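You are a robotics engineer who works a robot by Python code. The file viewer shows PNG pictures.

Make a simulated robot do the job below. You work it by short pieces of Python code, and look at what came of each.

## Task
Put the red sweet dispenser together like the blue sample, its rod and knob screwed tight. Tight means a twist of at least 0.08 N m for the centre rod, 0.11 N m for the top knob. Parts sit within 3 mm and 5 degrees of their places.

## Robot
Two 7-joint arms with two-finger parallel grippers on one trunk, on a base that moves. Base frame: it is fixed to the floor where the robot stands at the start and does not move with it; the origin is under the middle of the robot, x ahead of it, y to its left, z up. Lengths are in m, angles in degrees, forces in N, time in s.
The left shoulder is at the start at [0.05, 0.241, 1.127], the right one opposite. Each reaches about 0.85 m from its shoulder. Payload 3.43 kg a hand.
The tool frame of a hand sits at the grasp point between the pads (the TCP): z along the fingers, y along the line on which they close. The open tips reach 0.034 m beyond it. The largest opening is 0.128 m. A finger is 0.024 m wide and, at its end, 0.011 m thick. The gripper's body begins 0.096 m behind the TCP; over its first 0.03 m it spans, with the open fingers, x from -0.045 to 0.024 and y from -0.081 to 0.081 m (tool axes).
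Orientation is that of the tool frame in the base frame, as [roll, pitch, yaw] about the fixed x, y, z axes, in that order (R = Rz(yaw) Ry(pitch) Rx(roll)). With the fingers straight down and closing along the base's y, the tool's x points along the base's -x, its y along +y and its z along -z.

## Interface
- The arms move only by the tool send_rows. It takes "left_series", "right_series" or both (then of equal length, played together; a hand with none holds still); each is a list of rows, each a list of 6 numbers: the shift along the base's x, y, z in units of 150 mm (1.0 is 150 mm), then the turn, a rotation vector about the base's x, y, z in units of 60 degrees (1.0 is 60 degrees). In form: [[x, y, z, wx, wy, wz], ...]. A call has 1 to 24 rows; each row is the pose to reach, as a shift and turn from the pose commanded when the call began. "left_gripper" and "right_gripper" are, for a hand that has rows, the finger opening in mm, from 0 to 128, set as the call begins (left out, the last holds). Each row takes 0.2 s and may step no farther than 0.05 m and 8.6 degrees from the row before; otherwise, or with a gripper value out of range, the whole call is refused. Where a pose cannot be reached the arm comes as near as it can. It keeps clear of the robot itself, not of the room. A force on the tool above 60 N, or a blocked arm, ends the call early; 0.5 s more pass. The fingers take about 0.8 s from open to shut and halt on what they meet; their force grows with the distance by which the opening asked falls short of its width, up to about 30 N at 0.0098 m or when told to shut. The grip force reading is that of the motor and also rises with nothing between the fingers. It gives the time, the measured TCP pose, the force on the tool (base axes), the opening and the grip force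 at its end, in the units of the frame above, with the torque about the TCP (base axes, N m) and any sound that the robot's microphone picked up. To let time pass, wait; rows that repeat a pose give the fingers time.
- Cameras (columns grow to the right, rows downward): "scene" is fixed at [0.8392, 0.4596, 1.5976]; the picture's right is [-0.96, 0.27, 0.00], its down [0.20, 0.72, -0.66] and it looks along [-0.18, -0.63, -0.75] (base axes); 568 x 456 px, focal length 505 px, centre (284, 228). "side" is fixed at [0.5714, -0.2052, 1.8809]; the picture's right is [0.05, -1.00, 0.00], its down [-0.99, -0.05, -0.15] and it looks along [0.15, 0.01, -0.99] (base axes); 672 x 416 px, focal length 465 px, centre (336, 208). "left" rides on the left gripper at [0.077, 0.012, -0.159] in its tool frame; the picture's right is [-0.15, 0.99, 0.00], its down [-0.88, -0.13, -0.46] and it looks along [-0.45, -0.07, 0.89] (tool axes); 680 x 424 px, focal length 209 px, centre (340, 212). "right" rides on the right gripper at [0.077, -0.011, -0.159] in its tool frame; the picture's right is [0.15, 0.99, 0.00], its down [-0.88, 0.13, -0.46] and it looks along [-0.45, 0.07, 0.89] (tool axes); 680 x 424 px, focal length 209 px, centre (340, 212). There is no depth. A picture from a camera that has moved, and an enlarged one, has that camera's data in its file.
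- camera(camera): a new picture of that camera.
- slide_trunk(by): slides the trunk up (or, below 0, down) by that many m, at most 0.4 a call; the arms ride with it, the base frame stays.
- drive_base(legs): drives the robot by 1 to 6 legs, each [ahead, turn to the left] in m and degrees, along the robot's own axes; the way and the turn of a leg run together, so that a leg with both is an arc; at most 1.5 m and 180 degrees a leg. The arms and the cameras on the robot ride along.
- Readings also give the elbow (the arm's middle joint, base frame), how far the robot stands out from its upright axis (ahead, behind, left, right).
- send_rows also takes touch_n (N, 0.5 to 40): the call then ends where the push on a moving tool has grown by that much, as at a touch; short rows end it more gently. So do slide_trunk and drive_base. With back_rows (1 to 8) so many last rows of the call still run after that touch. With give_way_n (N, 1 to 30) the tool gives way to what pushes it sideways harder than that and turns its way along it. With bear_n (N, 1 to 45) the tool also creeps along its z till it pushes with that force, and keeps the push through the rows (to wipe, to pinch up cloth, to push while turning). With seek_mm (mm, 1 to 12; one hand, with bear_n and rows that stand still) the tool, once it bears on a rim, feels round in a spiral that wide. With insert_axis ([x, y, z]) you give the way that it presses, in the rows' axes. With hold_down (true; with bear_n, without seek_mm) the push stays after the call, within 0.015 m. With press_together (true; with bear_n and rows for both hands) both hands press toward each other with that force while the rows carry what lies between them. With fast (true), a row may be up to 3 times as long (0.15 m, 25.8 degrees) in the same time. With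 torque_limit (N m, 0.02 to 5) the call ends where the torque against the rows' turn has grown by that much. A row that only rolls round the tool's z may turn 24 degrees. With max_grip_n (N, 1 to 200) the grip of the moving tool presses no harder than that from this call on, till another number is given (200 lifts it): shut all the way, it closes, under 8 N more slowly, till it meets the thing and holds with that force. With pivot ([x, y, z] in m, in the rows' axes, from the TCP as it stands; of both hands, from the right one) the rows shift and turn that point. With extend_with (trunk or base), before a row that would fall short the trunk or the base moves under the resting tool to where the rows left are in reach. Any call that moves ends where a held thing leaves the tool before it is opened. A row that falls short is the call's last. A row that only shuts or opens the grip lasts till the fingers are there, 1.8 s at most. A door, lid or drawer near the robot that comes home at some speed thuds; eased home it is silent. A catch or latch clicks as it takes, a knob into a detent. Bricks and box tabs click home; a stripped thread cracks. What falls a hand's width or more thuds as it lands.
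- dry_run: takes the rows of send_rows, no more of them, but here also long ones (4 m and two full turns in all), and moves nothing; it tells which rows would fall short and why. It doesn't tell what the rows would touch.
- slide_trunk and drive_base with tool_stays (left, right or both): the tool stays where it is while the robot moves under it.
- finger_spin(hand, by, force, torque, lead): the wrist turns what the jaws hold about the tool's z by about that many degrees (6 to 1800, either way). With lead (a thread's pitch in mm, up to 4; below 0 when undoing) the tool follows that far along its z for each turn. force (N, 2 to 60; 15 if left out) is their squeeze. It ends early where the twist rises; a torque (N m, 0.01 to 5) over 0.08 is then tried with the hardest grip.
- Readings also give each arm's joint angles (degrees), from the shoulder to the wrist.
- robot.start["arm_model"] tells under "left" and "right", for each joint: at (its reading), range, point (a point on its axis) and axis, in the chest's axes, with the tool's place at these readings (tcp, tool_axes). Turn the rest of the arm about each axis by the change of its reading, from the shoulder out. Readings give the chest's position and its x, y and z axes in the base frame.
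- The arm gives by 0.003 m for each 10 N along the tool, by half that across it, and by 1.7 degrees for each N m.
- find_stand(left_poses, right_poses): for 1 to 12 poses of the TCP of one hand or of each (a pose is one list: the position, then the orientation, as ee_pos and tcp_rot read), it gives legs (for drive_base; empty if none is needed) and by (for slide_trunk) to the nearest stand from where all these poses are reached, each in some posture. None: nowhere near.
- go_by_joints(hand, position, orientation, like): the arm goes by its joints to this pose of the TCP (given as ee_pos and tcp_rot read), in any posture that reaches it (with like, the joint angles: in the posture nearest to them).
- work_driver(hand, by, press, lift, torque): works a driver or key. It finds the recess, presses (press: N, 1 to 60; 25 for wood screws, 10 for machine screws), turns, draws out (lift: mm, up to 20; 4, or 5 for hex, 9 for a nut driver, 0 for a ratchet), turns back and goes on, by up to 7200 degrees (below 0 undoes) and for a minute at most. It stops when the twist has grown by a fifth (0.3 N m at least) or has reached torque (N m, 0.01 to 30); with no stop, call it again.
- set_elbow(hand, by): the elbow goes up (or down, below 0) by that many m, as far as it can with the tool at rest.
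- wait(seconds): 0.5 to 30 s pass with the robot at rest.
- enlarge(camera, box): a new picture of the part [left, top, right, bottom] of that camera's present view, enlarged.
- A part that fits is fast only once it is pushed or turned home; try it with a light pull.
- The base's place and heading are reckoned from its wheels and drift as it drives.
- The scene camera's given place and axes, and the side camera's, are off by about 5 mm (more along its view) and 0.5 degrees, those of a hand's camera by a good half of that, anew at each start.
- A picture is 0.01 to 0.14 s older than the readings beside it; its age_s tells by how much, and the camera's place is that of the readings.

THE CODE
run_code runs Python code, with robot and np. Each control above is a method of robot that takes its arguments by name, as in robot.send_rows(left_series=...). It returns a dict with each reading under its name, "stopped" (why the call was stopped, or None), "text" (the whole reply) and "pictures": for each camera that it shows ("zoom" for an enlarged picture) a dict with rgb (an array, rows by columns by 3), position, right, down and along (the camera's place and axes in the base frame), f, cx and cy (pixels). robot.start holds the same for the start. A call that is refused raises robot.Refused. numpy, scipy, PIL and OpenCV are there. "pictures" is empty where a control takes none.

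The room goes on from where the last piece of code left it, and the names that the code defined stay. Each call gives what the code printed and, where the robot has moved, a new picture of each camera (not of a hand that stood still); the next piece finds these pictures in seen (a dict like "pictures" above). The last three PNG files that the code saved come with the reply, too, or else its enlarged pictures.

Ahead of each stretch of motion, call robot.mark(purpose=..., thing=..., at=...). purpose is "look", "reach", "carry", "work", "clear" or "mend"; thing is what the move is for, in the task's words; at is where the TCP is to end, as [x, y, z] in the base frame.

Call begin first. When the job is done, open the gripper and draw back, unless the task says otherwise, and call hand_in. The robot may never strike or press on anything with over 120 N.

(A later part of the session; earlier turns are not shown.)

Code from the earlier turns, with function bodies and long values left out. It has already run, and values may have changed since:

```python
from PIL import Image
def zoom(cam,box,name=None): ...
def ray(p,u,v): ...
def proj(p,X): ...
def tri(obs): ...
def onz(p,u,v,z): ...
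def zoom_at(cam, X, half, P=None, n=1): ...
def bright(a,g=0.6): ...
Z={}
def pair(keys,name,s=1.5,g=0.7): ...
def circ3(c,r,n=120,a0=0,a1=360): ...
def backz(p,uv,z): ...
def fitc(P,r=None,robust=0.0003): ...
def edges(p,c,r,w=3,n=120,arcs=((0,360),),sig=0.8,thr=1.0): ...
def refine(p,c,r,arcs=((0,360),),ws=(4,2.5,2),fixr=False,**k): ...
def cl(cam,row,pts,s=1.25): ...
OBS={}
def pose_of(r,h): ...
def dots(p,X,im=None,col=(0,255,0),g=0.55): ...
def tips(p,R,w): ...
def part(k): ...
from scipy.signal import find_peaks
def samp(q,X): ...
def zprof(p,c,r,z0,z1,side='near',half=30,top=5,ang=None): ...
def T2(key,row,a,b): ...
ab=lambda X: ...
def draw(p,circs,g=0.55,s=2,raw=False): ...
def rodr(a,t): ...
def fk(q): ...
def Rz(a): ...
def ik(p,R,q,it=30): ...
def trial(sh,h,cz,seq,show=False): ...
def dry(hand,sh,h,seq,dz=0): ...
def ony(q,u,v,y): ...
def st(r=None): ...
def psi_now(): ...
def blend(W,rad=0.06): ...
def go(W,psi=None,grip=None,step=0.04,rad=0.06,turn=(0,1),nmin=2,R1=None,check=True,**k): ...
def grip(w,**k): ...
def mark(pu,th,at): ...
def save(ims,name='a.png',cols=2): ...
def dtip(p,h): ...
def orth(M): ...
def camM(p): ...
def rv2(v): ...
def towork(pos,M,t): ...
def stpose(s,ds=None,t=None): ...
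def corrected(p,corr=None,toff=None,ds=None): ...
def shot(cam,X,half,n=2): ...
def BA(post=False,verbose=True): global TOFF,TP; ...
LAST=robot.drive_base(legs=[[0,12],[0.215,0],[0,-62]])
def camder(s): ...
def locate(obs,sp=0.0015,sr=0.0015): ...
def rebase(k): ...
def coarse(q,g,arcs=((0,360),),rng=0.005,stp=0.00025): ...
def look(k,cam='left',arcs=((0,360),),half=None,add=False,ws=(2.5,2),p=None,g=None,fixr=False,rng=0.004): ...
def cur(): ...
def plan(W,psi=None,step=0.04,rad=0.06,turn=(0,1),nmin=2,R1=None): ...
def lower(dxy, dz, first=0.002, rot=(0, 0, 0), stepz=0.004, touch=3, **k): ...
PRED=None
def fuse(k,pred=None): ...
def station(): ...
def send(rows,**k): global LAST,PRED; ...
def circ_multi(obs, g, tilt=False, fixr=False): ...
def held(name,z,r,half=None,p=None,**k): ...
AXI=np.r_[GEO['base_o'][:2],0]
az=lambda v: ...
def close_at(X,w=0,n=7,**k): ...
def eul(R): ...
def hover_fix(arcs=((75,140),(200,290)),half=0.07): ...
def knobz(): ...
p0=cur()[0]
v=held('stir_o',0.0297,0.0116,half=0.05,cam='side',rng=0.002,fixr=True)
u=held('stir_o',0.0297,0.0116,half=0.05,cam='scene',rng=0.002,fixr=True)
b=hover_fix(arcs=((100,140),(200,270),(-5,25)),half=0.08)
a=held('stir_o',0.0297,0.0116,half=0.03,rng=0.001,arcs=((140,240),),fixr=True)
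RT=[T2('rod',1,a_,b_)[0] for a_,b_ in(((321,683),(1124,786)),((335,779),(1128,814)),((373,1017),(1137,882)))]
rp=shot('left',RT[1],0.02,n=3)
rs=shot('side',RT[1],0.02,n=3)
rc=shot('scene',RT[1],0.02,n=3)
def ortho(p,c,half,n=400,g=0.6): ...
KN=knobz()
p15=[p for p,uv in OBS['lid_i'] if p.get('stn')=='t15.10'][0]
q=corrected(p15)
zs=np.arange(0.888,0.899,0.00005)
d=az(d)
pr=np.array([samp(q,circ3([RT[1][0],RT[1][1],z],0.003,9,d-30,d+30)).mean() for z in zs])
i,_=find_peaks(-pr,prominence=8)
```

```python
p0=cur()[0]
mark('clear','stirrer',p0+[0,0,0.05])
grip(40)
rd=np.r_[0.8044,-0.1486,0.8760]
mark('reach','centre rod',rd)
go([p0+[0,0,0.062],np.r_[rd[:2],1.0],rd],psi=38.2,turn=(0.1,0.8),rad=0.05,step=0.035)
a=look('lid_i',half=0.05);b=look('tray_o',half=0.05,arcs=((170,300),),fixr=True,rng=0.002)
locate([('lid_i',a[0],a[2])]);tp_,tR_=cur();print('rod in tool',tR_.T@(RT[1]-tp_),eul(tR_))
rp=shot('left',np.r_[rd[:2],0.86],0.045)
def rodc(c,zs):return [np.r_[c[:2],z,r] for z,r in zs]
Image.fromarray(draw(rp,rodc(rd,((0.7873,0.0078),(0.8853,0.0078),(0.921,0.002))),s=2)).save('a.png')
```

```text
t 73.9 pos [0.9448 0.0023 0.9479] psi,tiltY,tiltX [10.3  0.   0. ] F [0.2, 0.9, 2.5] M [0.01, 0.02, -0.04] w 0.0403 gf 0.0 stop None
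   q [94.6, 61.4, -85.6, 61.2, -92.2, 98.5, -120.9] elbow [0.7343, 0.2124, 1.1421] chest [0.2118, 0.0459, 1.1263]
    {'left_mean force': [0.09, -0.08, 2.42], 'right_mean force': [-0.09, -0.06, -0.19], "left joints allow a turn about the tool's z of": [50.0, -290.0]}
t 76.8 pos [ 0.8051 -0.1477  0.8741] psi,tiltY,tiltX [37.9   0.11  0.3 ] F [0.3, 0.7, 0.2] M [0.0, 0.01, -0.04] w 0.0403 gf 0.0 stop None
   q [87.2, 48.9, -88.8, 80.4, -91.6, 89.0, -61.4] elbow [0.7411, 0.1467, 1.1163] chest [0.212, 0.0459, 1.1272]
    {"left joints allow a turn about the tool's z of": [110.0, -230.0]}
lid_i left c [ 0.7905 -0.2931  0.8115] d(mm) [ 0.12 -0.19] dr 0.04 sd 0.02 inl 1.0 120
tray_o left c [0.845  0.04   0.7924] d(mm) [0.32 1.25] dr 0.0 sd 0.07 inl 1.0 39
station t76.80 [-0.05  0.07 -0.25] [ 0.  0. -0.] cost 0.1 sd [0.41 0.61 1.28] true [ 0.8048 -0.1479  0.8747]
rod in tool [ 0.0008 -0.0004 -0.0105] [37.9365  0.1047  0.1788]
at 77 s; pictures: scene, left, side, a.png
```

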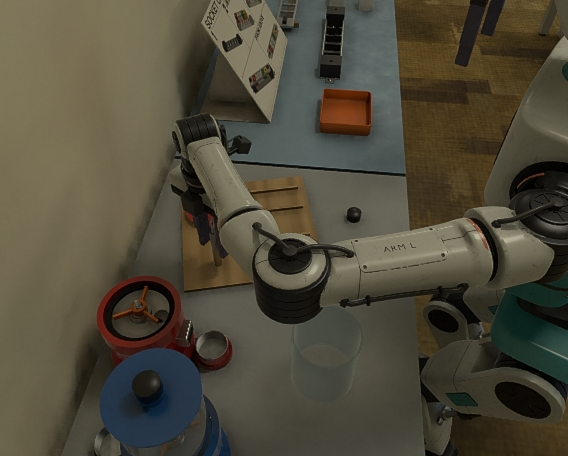

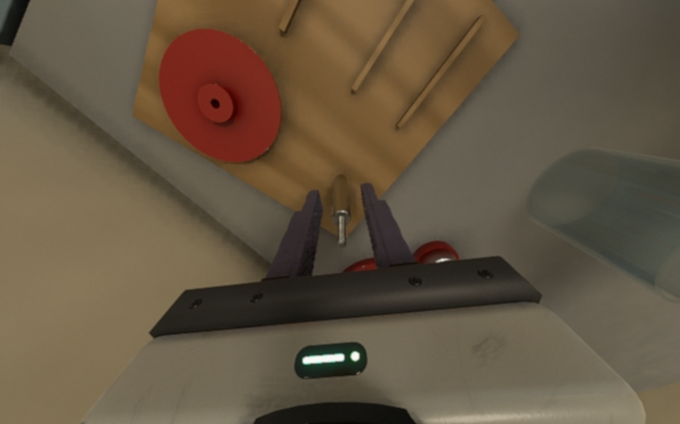

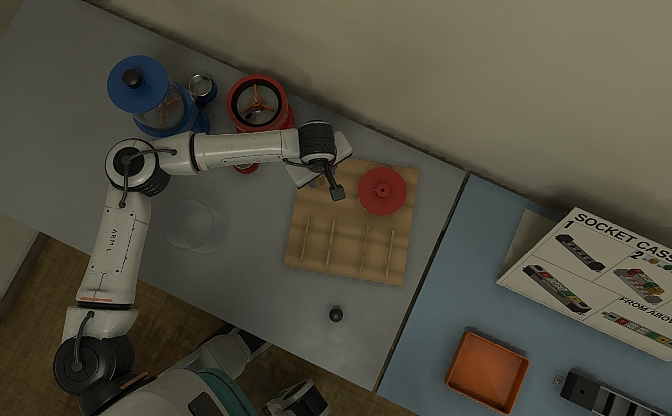

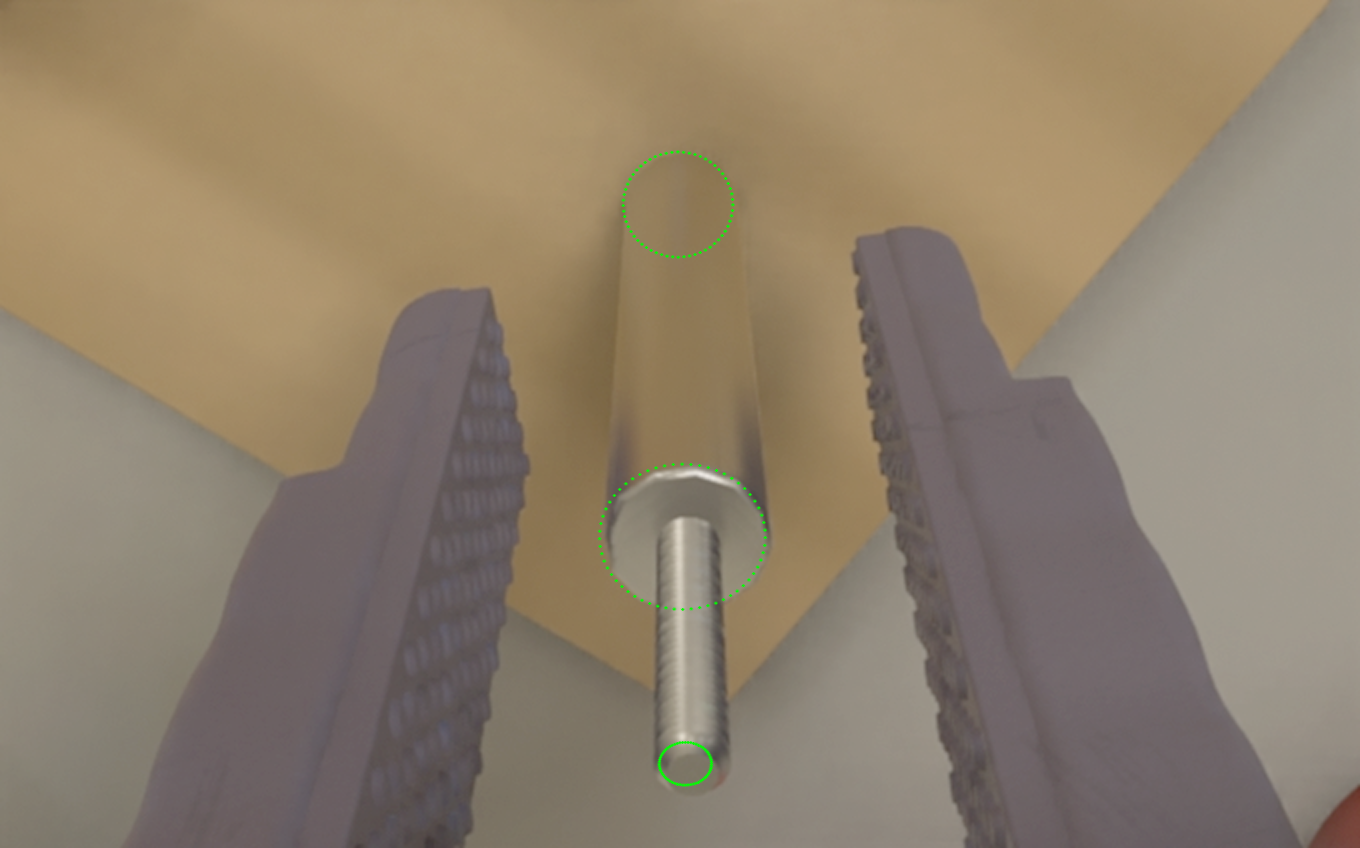

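```python
grip(0,max_grip_n=28)
assert 0.011<LAST['left_grip_width']<0.017 and LAST['left_grip_force']>15
mark('carry','centre rod',AXI+[0,0,1.017])
p0=cur()[0]
go([np.r_[p0[:2],1.055],AXI+[0,0,1.06],AXI+[0,-0.0005,1.0255]],psi=60,rad=0.06,turn=(0.1,0.8),step=0.035)
b=look('base_o',half=0.08,arcs=((180,330),),rng=0.003,fixr=True);c=look('tray_o',half=0.05,arcs=((200,290),),fixr=True,rng=0.002)
locate([('base_o',b[0],b[2])]);tp_,tR_=cur();print(eul(tR_))
def rodheld():
    tp_,tR_=cur();return [np.r_[tp_+tR_@[0,0,z],r] for z,r in((0.0874,0.0078),(-0.0106,0.0078),(-0.0463,0.002))]
u=shot('scene',AXI+[0,0,0.95],0.03,n=3);v=shot('side',AXI+[0,0,0.95],0.03,n=3);rp=shot('left',tp_+[0,0,-0.02],0.04,n=3)
save([draw(x,rodheld(),s=1.5) for x in (rp,u,v)]+[draw(b[0],[b[1]],s=1.5)])
```

```text
t 77.8 pos [ 0.8051 -0.15    0.8736] psi,tiltY,tiltX [37.9   0.04  0.22] F [0.2, 0.2, 0.1] M [0.02, -0.03, 0.0] w 0.015 gf 30.4 stop None
   q [87.2, 48.7, -88.8, 80.3, -91.7, 89.0, -61.4] elbow [0.738, 0.1419, 1.1164] chest [0.212, 0.0459, 1.1272]
    {'left_mean force': [0.25, -0.23, -0.03], 'right_mean force': [0.19, 0.01, 0.02], "left joints allow a turn about the tool's z of": [110.0, -230.0]}
t 81.1 pos [0.9464 0.0027 1.0248] psi,tiltY,tiltX [59.9  -0.04 -0.14] F [-0.1, -0.2, -1.1] M [0.01, 0.02, 0.0] w 0.0149 gf 29.4 stop None
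   q [106.1, 57.6, -89.8, 54.7, -90.8, 106.0, -73.8] elbow [0.7327, 0.1976, 1.1781] chest [0.212, 0.0459, 1.127]
    {"left joints allow a turn about the tool's z of": [90.0, -240.0]}
base_o left c [0.9448 0.0027 0.9074] d(mm) [-0.74  0.73] dr 0.0 sd 0.11 inl 0.9 43
tray_o left c [0.8441 0.0397 0.7924] d(mm) [-0.58  1.02] dr 0.0 sd 0.05 inl 1.0 30
station t81.10 [ 0.73 -0.72 -0.06] [-0.01 -0.    0.  ] cost 1.0 sd [0.24 0.22 0.92] true [0.9467 0.0011 1.0251]
[59.9523 -0.0916 -0.2528]
at 81 s; pictures: scene, left, side
```

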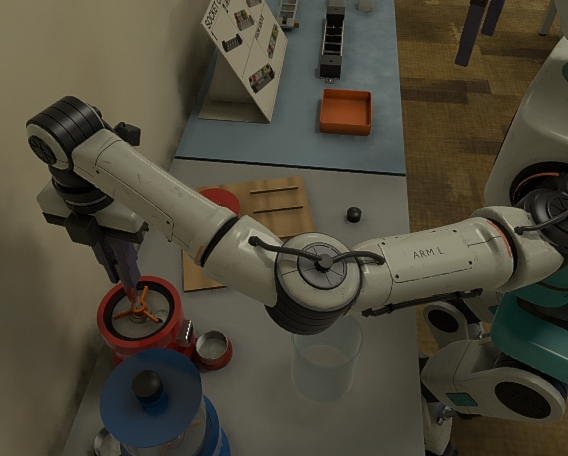

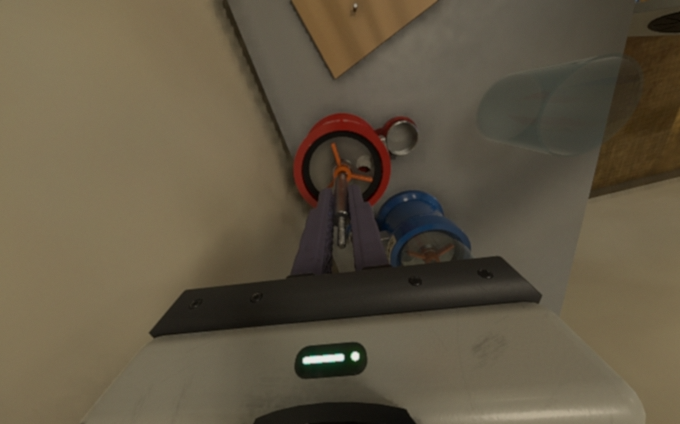

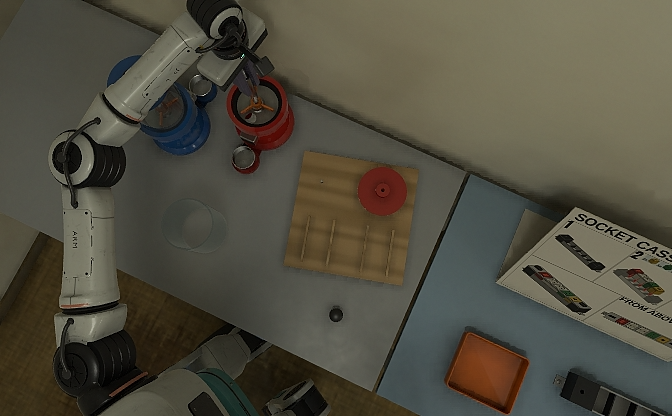

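View /workdir/runs/start0/a.png

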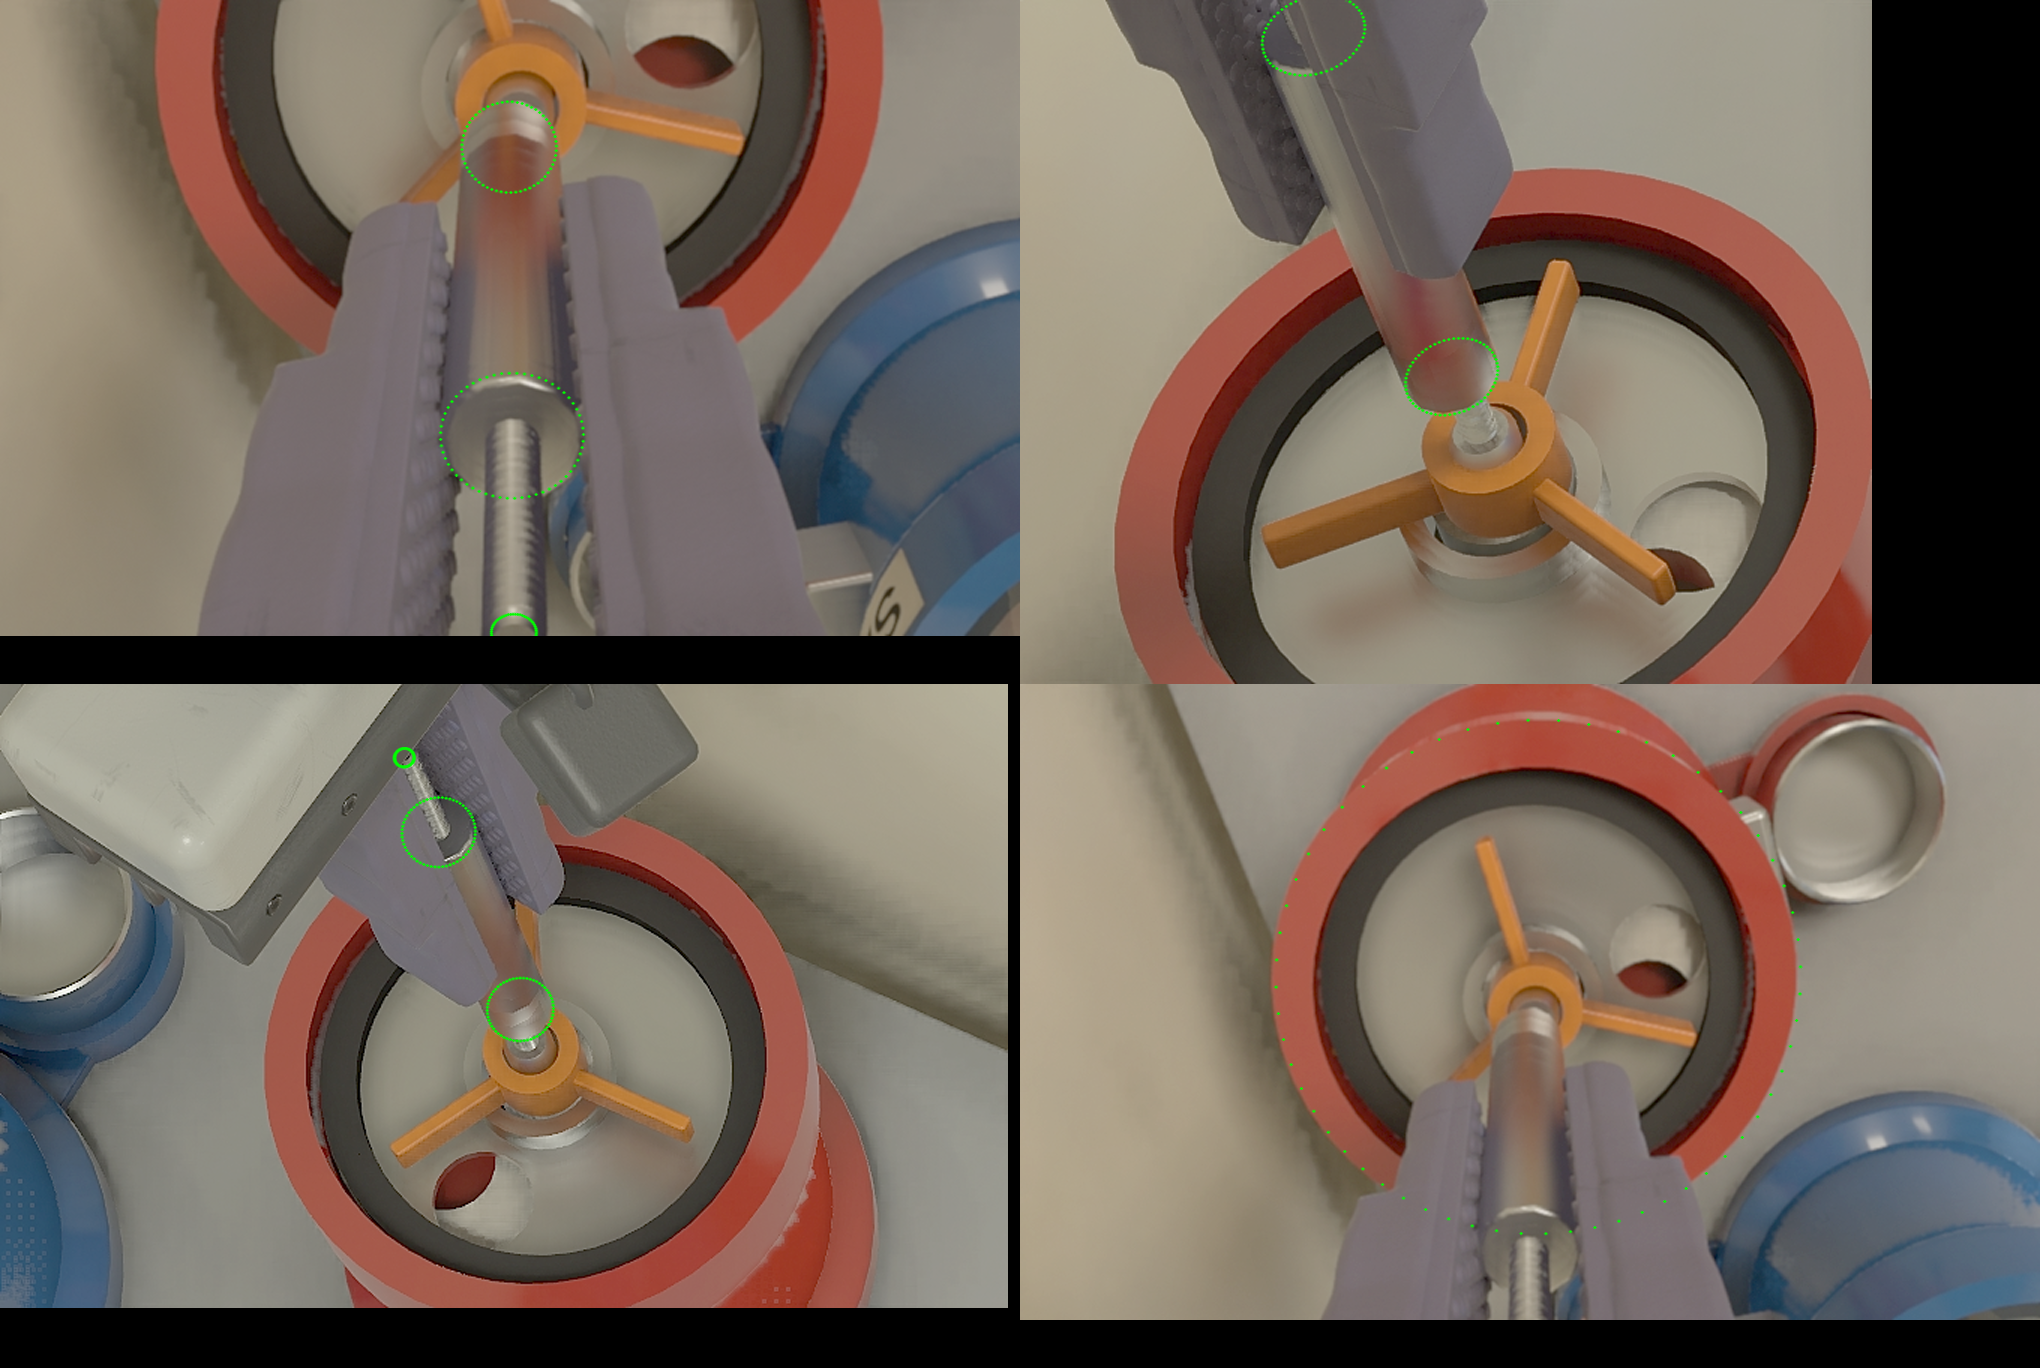

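```python
r=lower([-0.0011,0.0012],0.016,first=0.0005,stepz=0.0015,touch=3,rot=(0.15,0,0))
print(r['text'][-300:])
def rodcheck(arcs=((180,330),)):
    b=look('base_o',half=0.08,arcs=arcs,rng=0.003,fixr=True);c=look('base_i',p=b[0],arcs=arcs,rng=0.003,fixr=True)
    locate([('base_o',b[0],b[2]),('base_i',c[0],c[2])]);tp_,tR_=cur();print(eul(tR_),'foot',rodheld()[0])
    u=shot('scene',AXI+[0,0,0.95],0.03,n=3);v=shot('side',AXI+[0,0,0.95],0.03,n=3)
    save([draw(x,rodheld(),s=1.3) for x in (u,v)])
rodcheck()
```

```text
t 83.9 pos [0.9449 0.0028 1.0114] psi,tiltY,tiltX [59.9  -0.09 -0.05] F [2.1, -0.6, -1.7] M [-0.02, -0.05, 0.01] w 0.0149 gf 30.1 stop stopped in row 11 (left hand): the force on the tool changed by as much as was asked; the commanded pose now lies on the row's line, as far along as the tool got
   q [104.7, 58.8, -89.7, 56.8, -90.6, 104.7, -72.9] elbow [0.7317, 0.203, 1.1715] chest [0.2124, 0.0458, 1.127]
    {"left joints allow a turn about the tool's z of": [100.0, -240.0], 'stopped in row 11 (left hand)': "the force on the tool changed by as much as was asked; the commanded pose now lies on the row's line, as far along as the tool got"}
   cam-derived [0.9453 0.0026 1.0118] [59.94 -0.07 -0.18]
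0.529]
chest position: [0.2124, 0.0458, 1.127]
chest axes: [[0.6539, -0.7566, -0.0005], [0.7566, 0.6539, -0.0003], [0.0005, -0.0002, 1.0]]
stopped in row 11 (left hand): the force on the tool changed by as much as was asked; the commanded pose now lies on the row's line, as far along as the tool got
base_o left c [0.9454 0.0027 0.9074] d(mm) [-0.16  0.69] dr 0.0 sd 0.12 inl 0.91 43
base_i left c [0.9454 0.0029 0.9075] d(mm) [-0.16  0.89] dr 0.0 sd 0.09 inl 1.0 50
station t83.90 [ 0.12 -0.77  0.22] [-0. -0. -0.] cost 2.3 sd [0.2  0.18 0.73] true [0.9455 0.0018 1.012 ]
[59.9369 -0.069  -0.1867] foot [0.9456 0.0015 0.9246 0.0078]
at 84 s; pictures: scene, left, side, a.png
```

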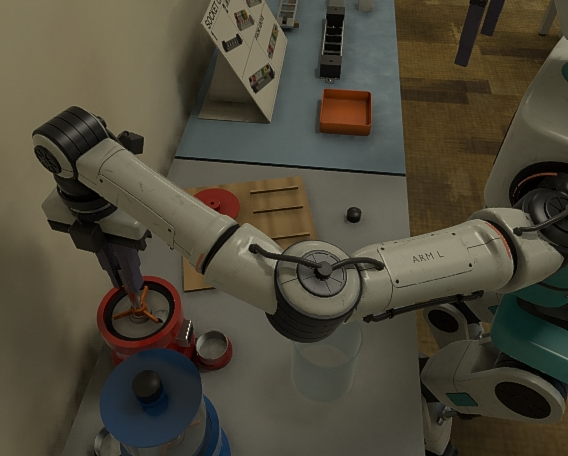

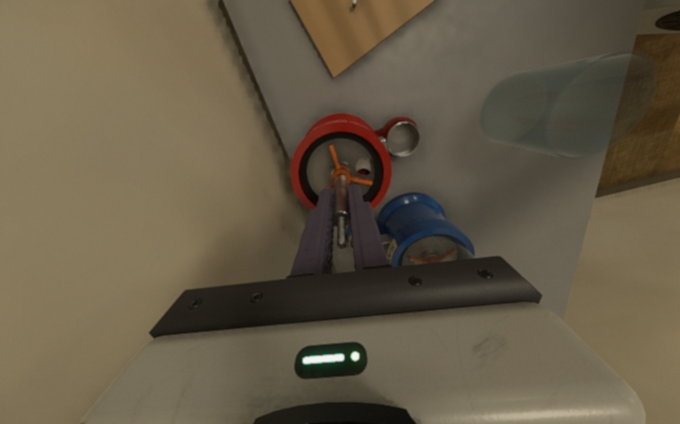

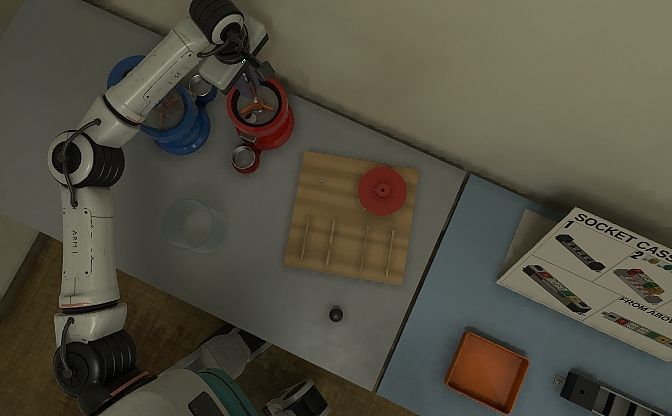

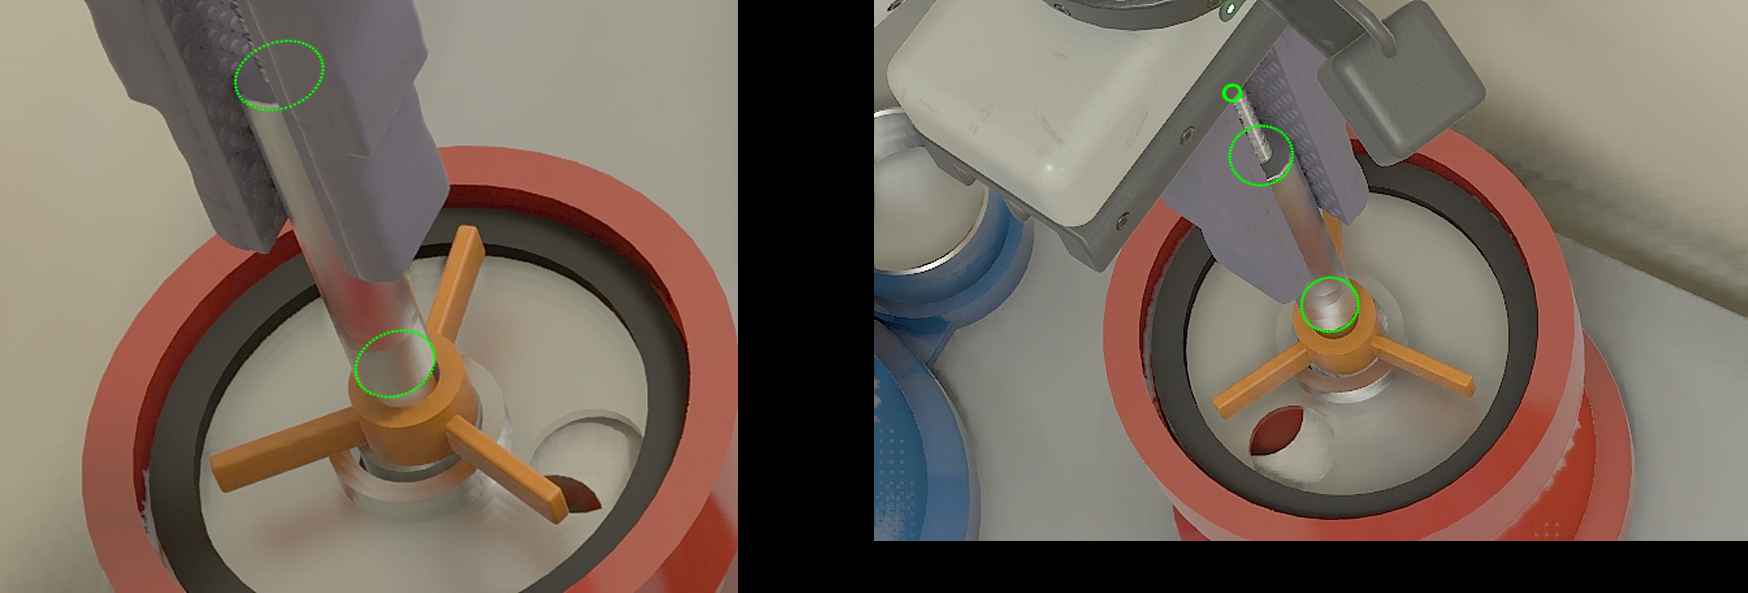

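```python
mark('work','centre rod',AXI+[0,0,1.0085])
def spin(**k):
    global LAST,PRED
    LAST=robot.finger_spin(hand='left',**k);PRED=None;st()
spin(by=90,force=15,torque=0.14,lead=1.0)
print(LAST['text'][-400:])
```

```text
t 91.9 pos [0.9451 0.0027 1.0115] psi,tiltY,tiltX [29.9   0.17 -0.1 ] F [0.4, -0.7, -0.4] M [-0.02, 0.03, 0.01] w 0.0254 gf 0.1 stop None
   q [102.6, 58.4, -86.1, 56.3, -92.6, 105.8, -103.3] elbow [0.7362, 0.2003, 1.1673] chest [0.212, 0.0459, 1.127]
    {'left_mean force': [0.42, 0.39, 0.11], 'right_mean force': [-0.16, 0.1, -0.08], 'fingers rolled': 90.0, 'strokes': 2}
p_force: 0.0
right_joint angles: [-10.3, 133.2, 44.6, 122.2, -39.6, 87.7, -127.2]
right_elbow: [-0.0662, -0.3316, 1.3435]
trunk travel left (down, up): [-0.297, 0.104]
robot x, y, heading: [0.2174, 0.0441, -49.2]
stands out: [0.581, 0.28, 0.574, 0.529]
chest position: [0.212, 0.0459, 1.127]
chest axes: [[0.6539, -0.7566, 0.0], [0.7566, 0.6539, 0.0], [0.0, 0.0, 1.0]]
fingers rolled: 90.0
strokes: 2
at 92 s; pictures: scene, left, side
```

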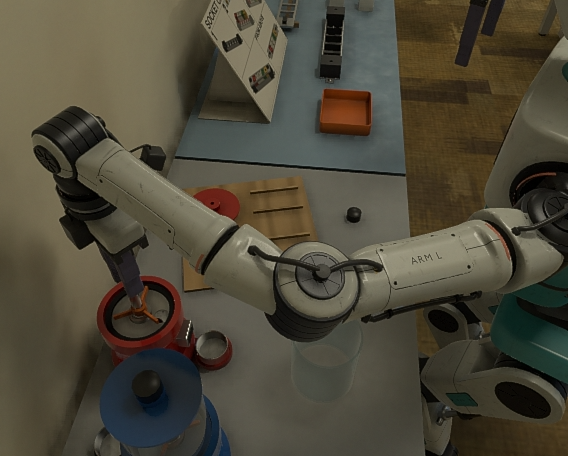

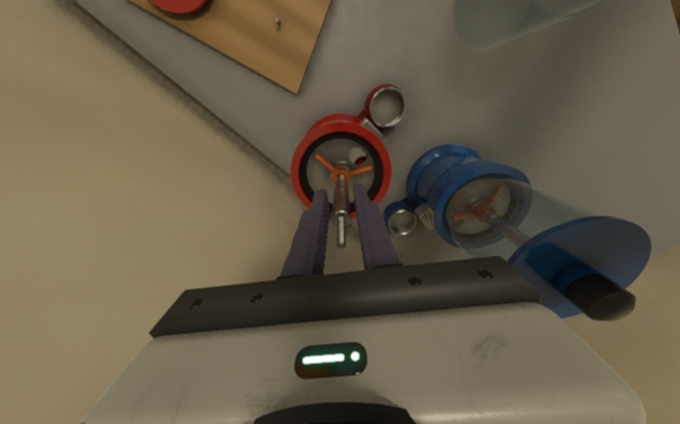

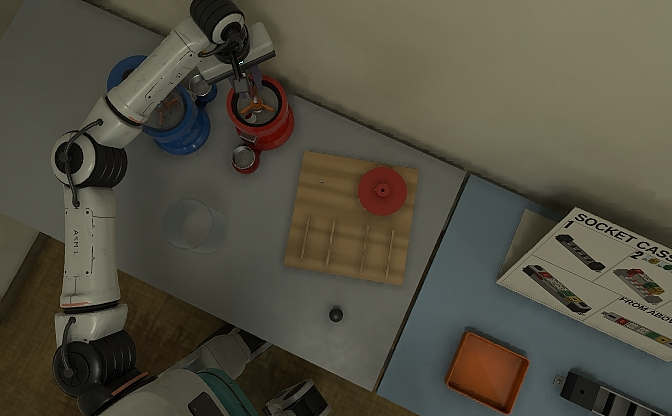

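```python
def footz():
    u=shot('scene',AXI+[0,0,0.95],0.03,n=3);r=zprof(u,[0.9455,0.002],0.0074,0.9195,0.928,half=40,top=3);print('foot edges',r);return u
def rolls(deg,dz=0,still=0):
    n=int(np.ceil(abs(deg)/23.9))+1
    v=np.ones(n);v[0]=v[-1]=0.5;u=np.cumsum(v)/v.sum()
    return [[0]*6]*still+[[0,0,float(dz*x/0.15),0,0,float(deg*x/60)] for x in u]
def brief(r):print('  t',r['clock'],r['left_ee_pos'],r['left_tcp_rot'],'F',r['left_force'],'M',r['left_moment'],'w',r['left_grip_width'],r['left_grip_force'],'q7',r['left_joint angles'][6],r['stopped'],{k:v for k,v in r.items() if 'sound' in k or 'heard' in k})
u0=footz()
rows=rolls(90);print(robot.dry_run(left_series=rows+[[0,0,0,0,0,-1]])['text'])
r=send(rows)
r=send(rolls(-150,-0.0004,still=5),left_gripper=0,max_grip_n=12,torque_limit=0.09)
u1=footz()
save([draw(x,[],s=1.3) for x in (u0,u1)])
```

```text
foot edges [(0.9208, 1.7), (0.9242, 1.4), (0.925, 2.0)]
every row is in reach
t 93.4 pos [0.945  0.0028 1.0117] psi,tiltY,tiltX [120.2   -0.17   0.1 ] F [0.3, -1.0, 0.5] M [0.02, -0.01, 0.0] w 0.0254 gf 0.2 stop None
   q [101.1, 58.6, -83.2, 56.8, -94.3, 106.6, -12.6] elbow [0.7328, 0.1991, 1.1627] chest [0.212, 0.0459, 1.127]
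    {"left joints allow a turn about the tool's z of": [160.0, -180.0]}
t 97.2 pos [0.945  0.0028 1.0112] psi,tiltY,tiltX [-30.    -0.05   0.09] F [1.6, -1.1, 2.2] M [-0.02, -0.02, 0.01] w 0.0156 gf 11.7 stop None
   q [100.5, 58.3, -82.3, 56.3, -94.7, 106.9, -163.2] elbow [0.7362, 0.202, 1.163] chest [0.2117, 0.0459, 1.1271]
    {"left joints allow a turn about the tool's z of": [0.0, -330.0]}
foot edges [(0.9208, 1.7), (0.9238, 1.5), (0.9246, 1.2)]
at 97 s; pictures: scene, left, side, a.png
```

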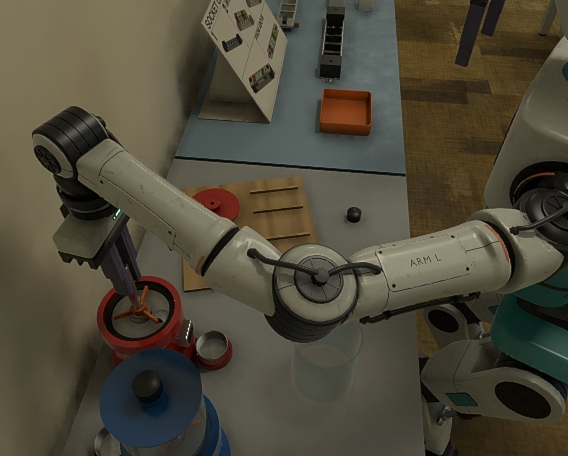

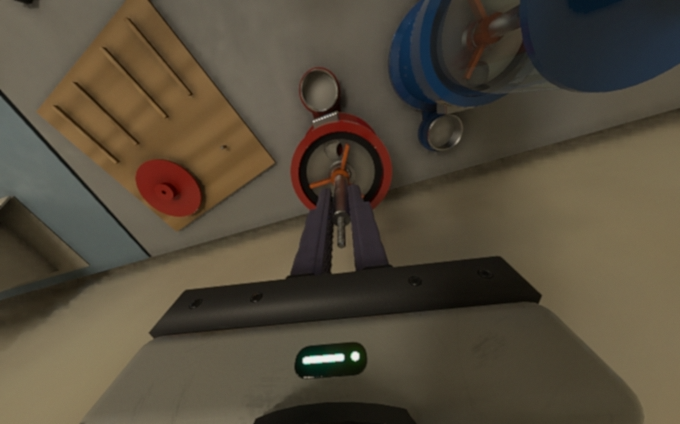

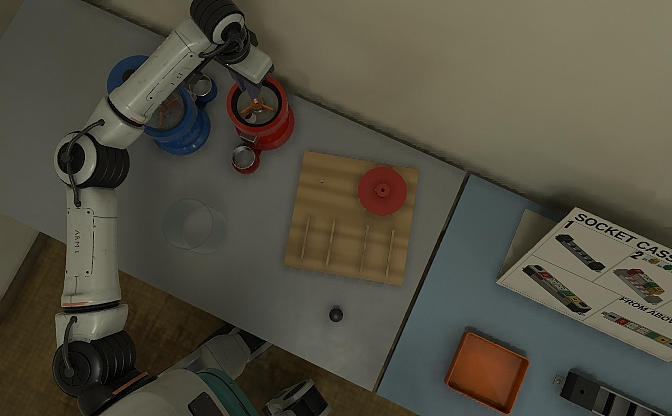

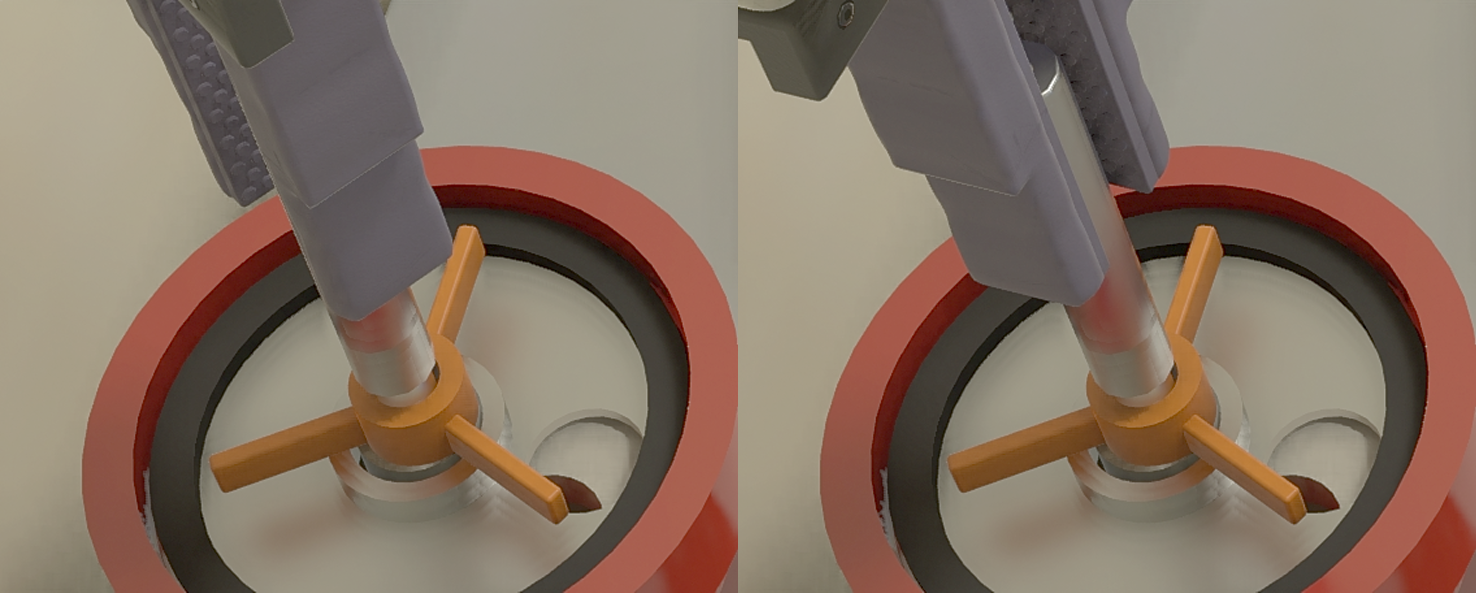

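```python
def stroke(wopen,deg=150,lead=0.001,gn=12,tl=0.09):
    global LAST,PRED
    LAST=robot.send_rows(left_series=rolls(deg,0,still=3),left_gripper=wopen);PRED=None
    if LAST['stopped']:brief(LAST);return False
    LAST=robot.send_rows(left_series=rolls(-deg,-lead*deg/360,still=4),left_gripper=0,max_grip_n=gn,torque_limit=tl);brief(LAST)
    return LAST['stopped'] is None and np.linalg.norm(LAST['left_force'])<9
for i in range(5):
    ok=stroke(25);u1=footz()
    if not ok:break
save([draw(x,[],s=1.3) for x in (u0,u1)])
```

```text
t 103.7 [0.9459, 0.0034, 1.0107] [-179.8, 0.0, 149.8] F [3.4, -1.1, -0.4] M [0.05, -0.02, 0.02] w 0.0153 10.0 q7 -163.4 None {}
foot edges [(0.9198, 1.0), (0.9208, 1.7), (0.9235, 1.7)]
  t 110.4 [0.9457, 0.0024, 1.0108] [-180.0, 0.0, 149.9] F [4.4, 0.6, 2.3] M [0.04, 0.02, 0.02] w 0.0156 11.9 q7 -163.2 None {}
foot edges [(0.9197, 0.9), (0.9205, 1.7), (0.9231, 1.9)]
  t 117.3 [0.9457, 0.0024, 1.0107] [-180.0, 0.0, 150.0] F [0.8, -0.8, -0.7] M [0.01, 0.03, 0.04] w 0.0157 10.0 q7 -163.3 None {}
foot edges [(0.9197, 0.8), (0.9205, 1.6), (0.9228, 2.4)]
  t 123.9 [0.9462, 0.0019, 1.0096] [-180.0, -0.3, 150.0] F [0.8, 2.4, -0.3] M [-0.05, -0.02, 0.02] w 0.0157 11.5 q7 -163.3 None {}
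foot edges [(0.9197, 0.7), (0.9205, 1.6), (0.9225, 2.4)]
  t 130.9 [0.9465, 0.002, 1.0092] [-180.0, -0.4, 149.8] F [0.1, -0.3, 1.4] M [-0.02, -0.03, 0.0] w 0.0153 11.1 q7 -163.6 None {}
foot edges [(0.9204, 1.2), (0.9222, 3.4), (0.9259, 0.2)]
at 131 s; pictures: scene, side, a.png
```

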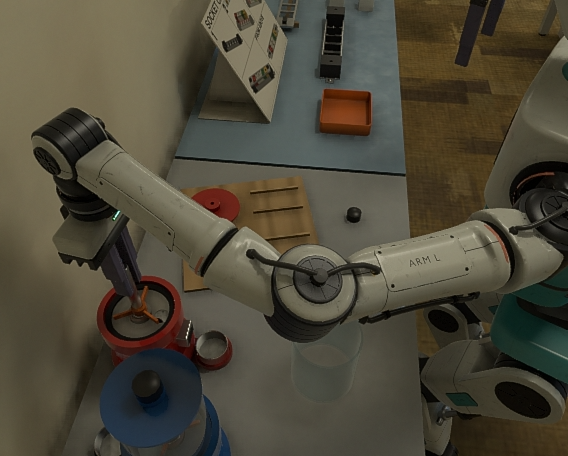

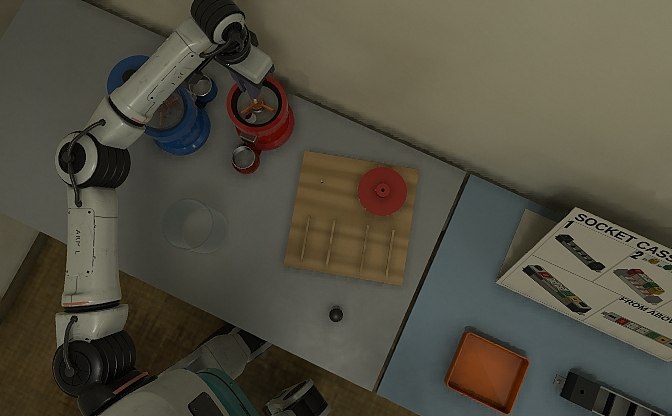

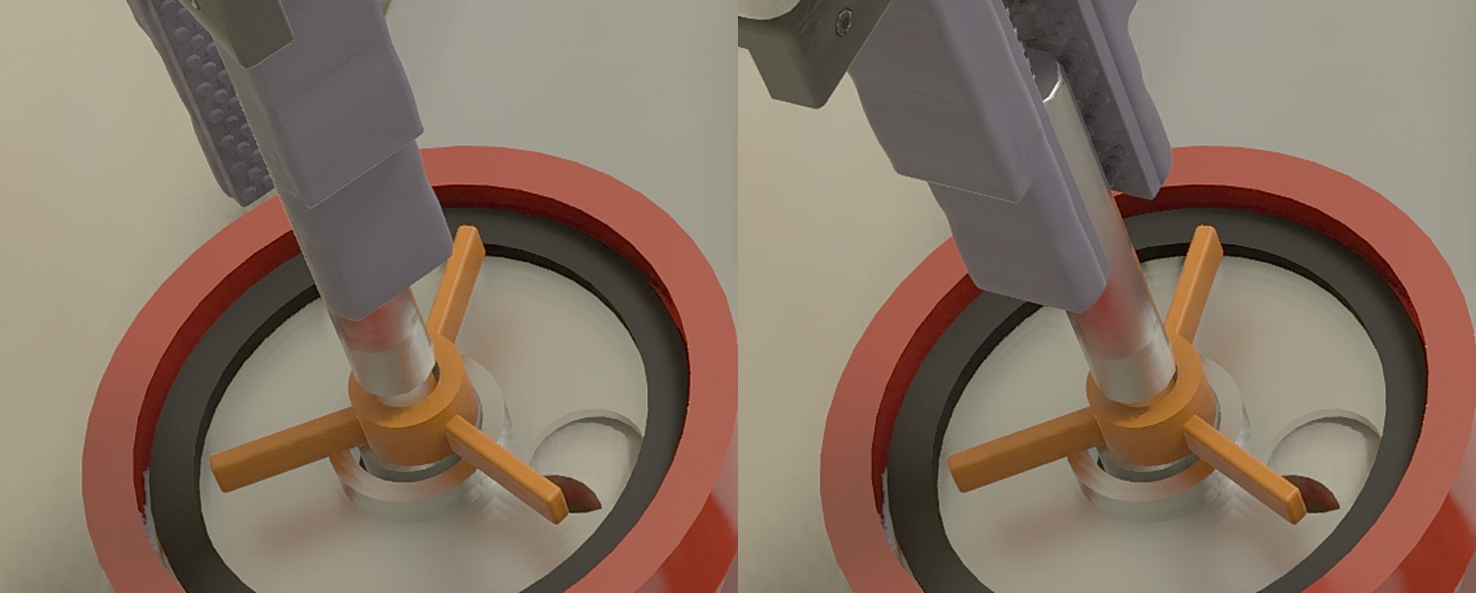

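```python
def stroke(wopen,deg=150,lead=0.001,gn=12,tl=0.09):
    global LAST,PRED
    LAST=robot.send_rows(left_series=rolls(deg,0,still=4),left_gripper=wopen);PRED=None
    if LAST['stopped']:brief(LAST);return False
    LAST=robot.send_rows(left_series=rolls(-deg,-lead*deg/360,still=5),left_gripper=0,max_grip_n=gn,torque_limit=tl);brief(LAST)
    return LAST['stopped'] is None and np.linalg.norm(LAST['left_force'])<9 and LAST['left_moment'][2]<0.07
for i in range(3):
    ok=stroke(25,tl=0.08);u1=footz()
    if not ok:break
print(LAST['text'])
save([draw(x,[],s=1.3) for x in (u0,u1)])
```

```text
t 137.9 [0.9458, 0.0028, 1.009] [-179.9, -0.3, 149.8] F [-0.1, -0.8, 0.3] M [0.0, -0.05, 0.02] w 0.0153 11.8 q7 -163.5 None {}
foot edges [(0.9204, 1.1), (0.9217, 4.0), (0.9257, 0.2)]
  t 145.2 [0.9463, 0.0032, 1.0084] [180.0, -0.1, 149.8] F [-0.2, 0.4, 0.3] M [0.01, -0.01, -0.03] w 0.0154 11.4 q7 -163.4 None {}
foot edges [(0.9197, 0.7), (0.9213, 4.2), (0.9236, 0.3)]
  t 152.7 [0.9465, 0.0031, 1.0083] [179.9, -0.1, 160.2] F [-0.4, -0.5, -0.7] M [-0.05, 0.0, 0.1] w 0.0157 11.5 q7 -152.9 stopped in row 13 (left hand): the torque grew by the amount asked; the commanded pose is now the measured one {}
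foot edges [(0.9197, 0.9), (0.9209, 5.5), (0.9224, 0.2)]
clock: 152.7
left_ee_pos: [0.9465, 0.0031, 1.0083]
left_tcp_rot: [179.9, -0.1, 160.2]
left_force: [-0.4, -0.5, -0.7]
left_moment: [-0.05, 0.0, 0.1]
left_grip_width: 0.0157
left_grip_force: 11.5
left_joint angles: [100.3, 58.4, -82.2, 56.4, -94.7, 106.9, -152.9]
left_elbow: [0.7353, 0.1988, 1.1611]
right_ee_pos: [0.2357, -0.3254, 1.1108]
right_tcp_rot: [-179.9, 0.0, 130.8]
right_force: [0.2, -0.3, 0.5]
right_moment: [-0.04, -0.01, -0.03]
right_grip_width: 0.1282
right_grip_force: 0.1
right_joint angles: [-10.2, 133.2, 44.7, 121.9, -39.4, 88.0, -127.3]
right_elbow: [-0.067, -0.3299, 1.3397]
left joints allow a turn about the tool's z of: [20.0, -320.0]
trunk travel left (down, up): [-0.296, 0.105]
robot x, y, heading: [0.2174, 0.0441, -49.2]
stands out: [0.565, 0.28, 0.594, 0.529]
chest position: [0.2133, 0.0461, 1.1233]
chest axes: [[0.6539, -0.7566, 0.0], [0.7566, 0.6539, -0.0001], [0.0, 0.0, 1.0]]
stopped in row 13 (left hand): the torque grew by the amount asked; the commanded pose is now the measured one
at 153 s; pictures: scene, left, side, a.png
```

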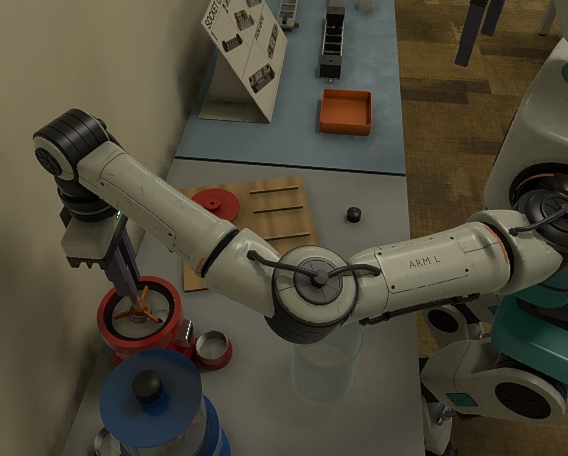

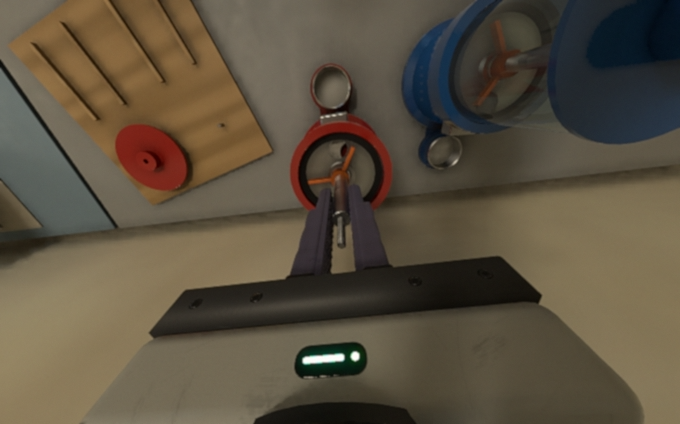

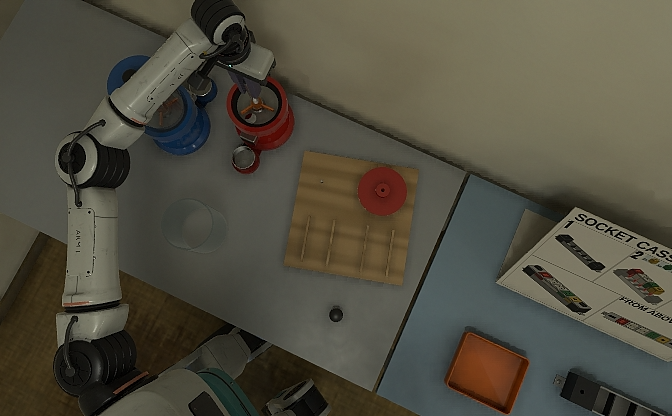

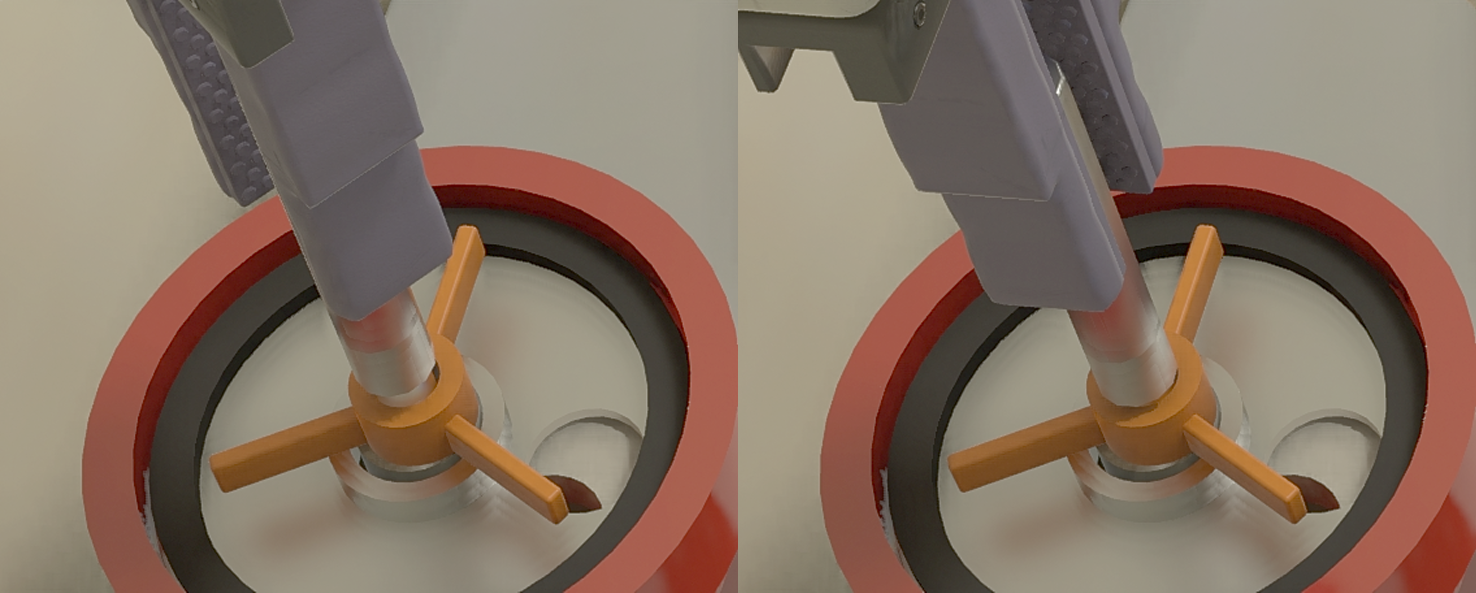

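```python
print(robot.camera(camera='left').keys())
rows=[[0]*6]*3+[[0,0,0,0,0,-a/60] for a in np.arange(1.5,15.1,1.5)]
r=send(rows,left_gripper=0,max_grip_n=200,torque_limit=0.08)
```

```text
dict_keys(['stopped', 'text', 'taken', 'pictures'])
t 156.9 pos [0.9467 0.003  1.0083] psi,tiltY,tiltX [-32.1   0.    0. ] F [0.4, 0.2, -0.2] M [-0.03, 0.01, -0.06] w 0.015 gf 30.2 stop stopped in row 13 (left hand): the torque grew by the amount asked; the commanded pose is now the measured one
   q [100.3, 58.3, -82.1, 56.3, -94.8, 106.9, -165.2] elbow [0.7366, 0.199, 1.1601] chest [0.2133, 0.046, 1.1233]
    {"left joints allow a turn about the tool's z of": [0.0, -340.0], 'stopped in row 13 (left hand)': 'the torque grew by the amount asked; the commanded pose is now the measured one'}
at 157 s; pictures: scene, left, side
```

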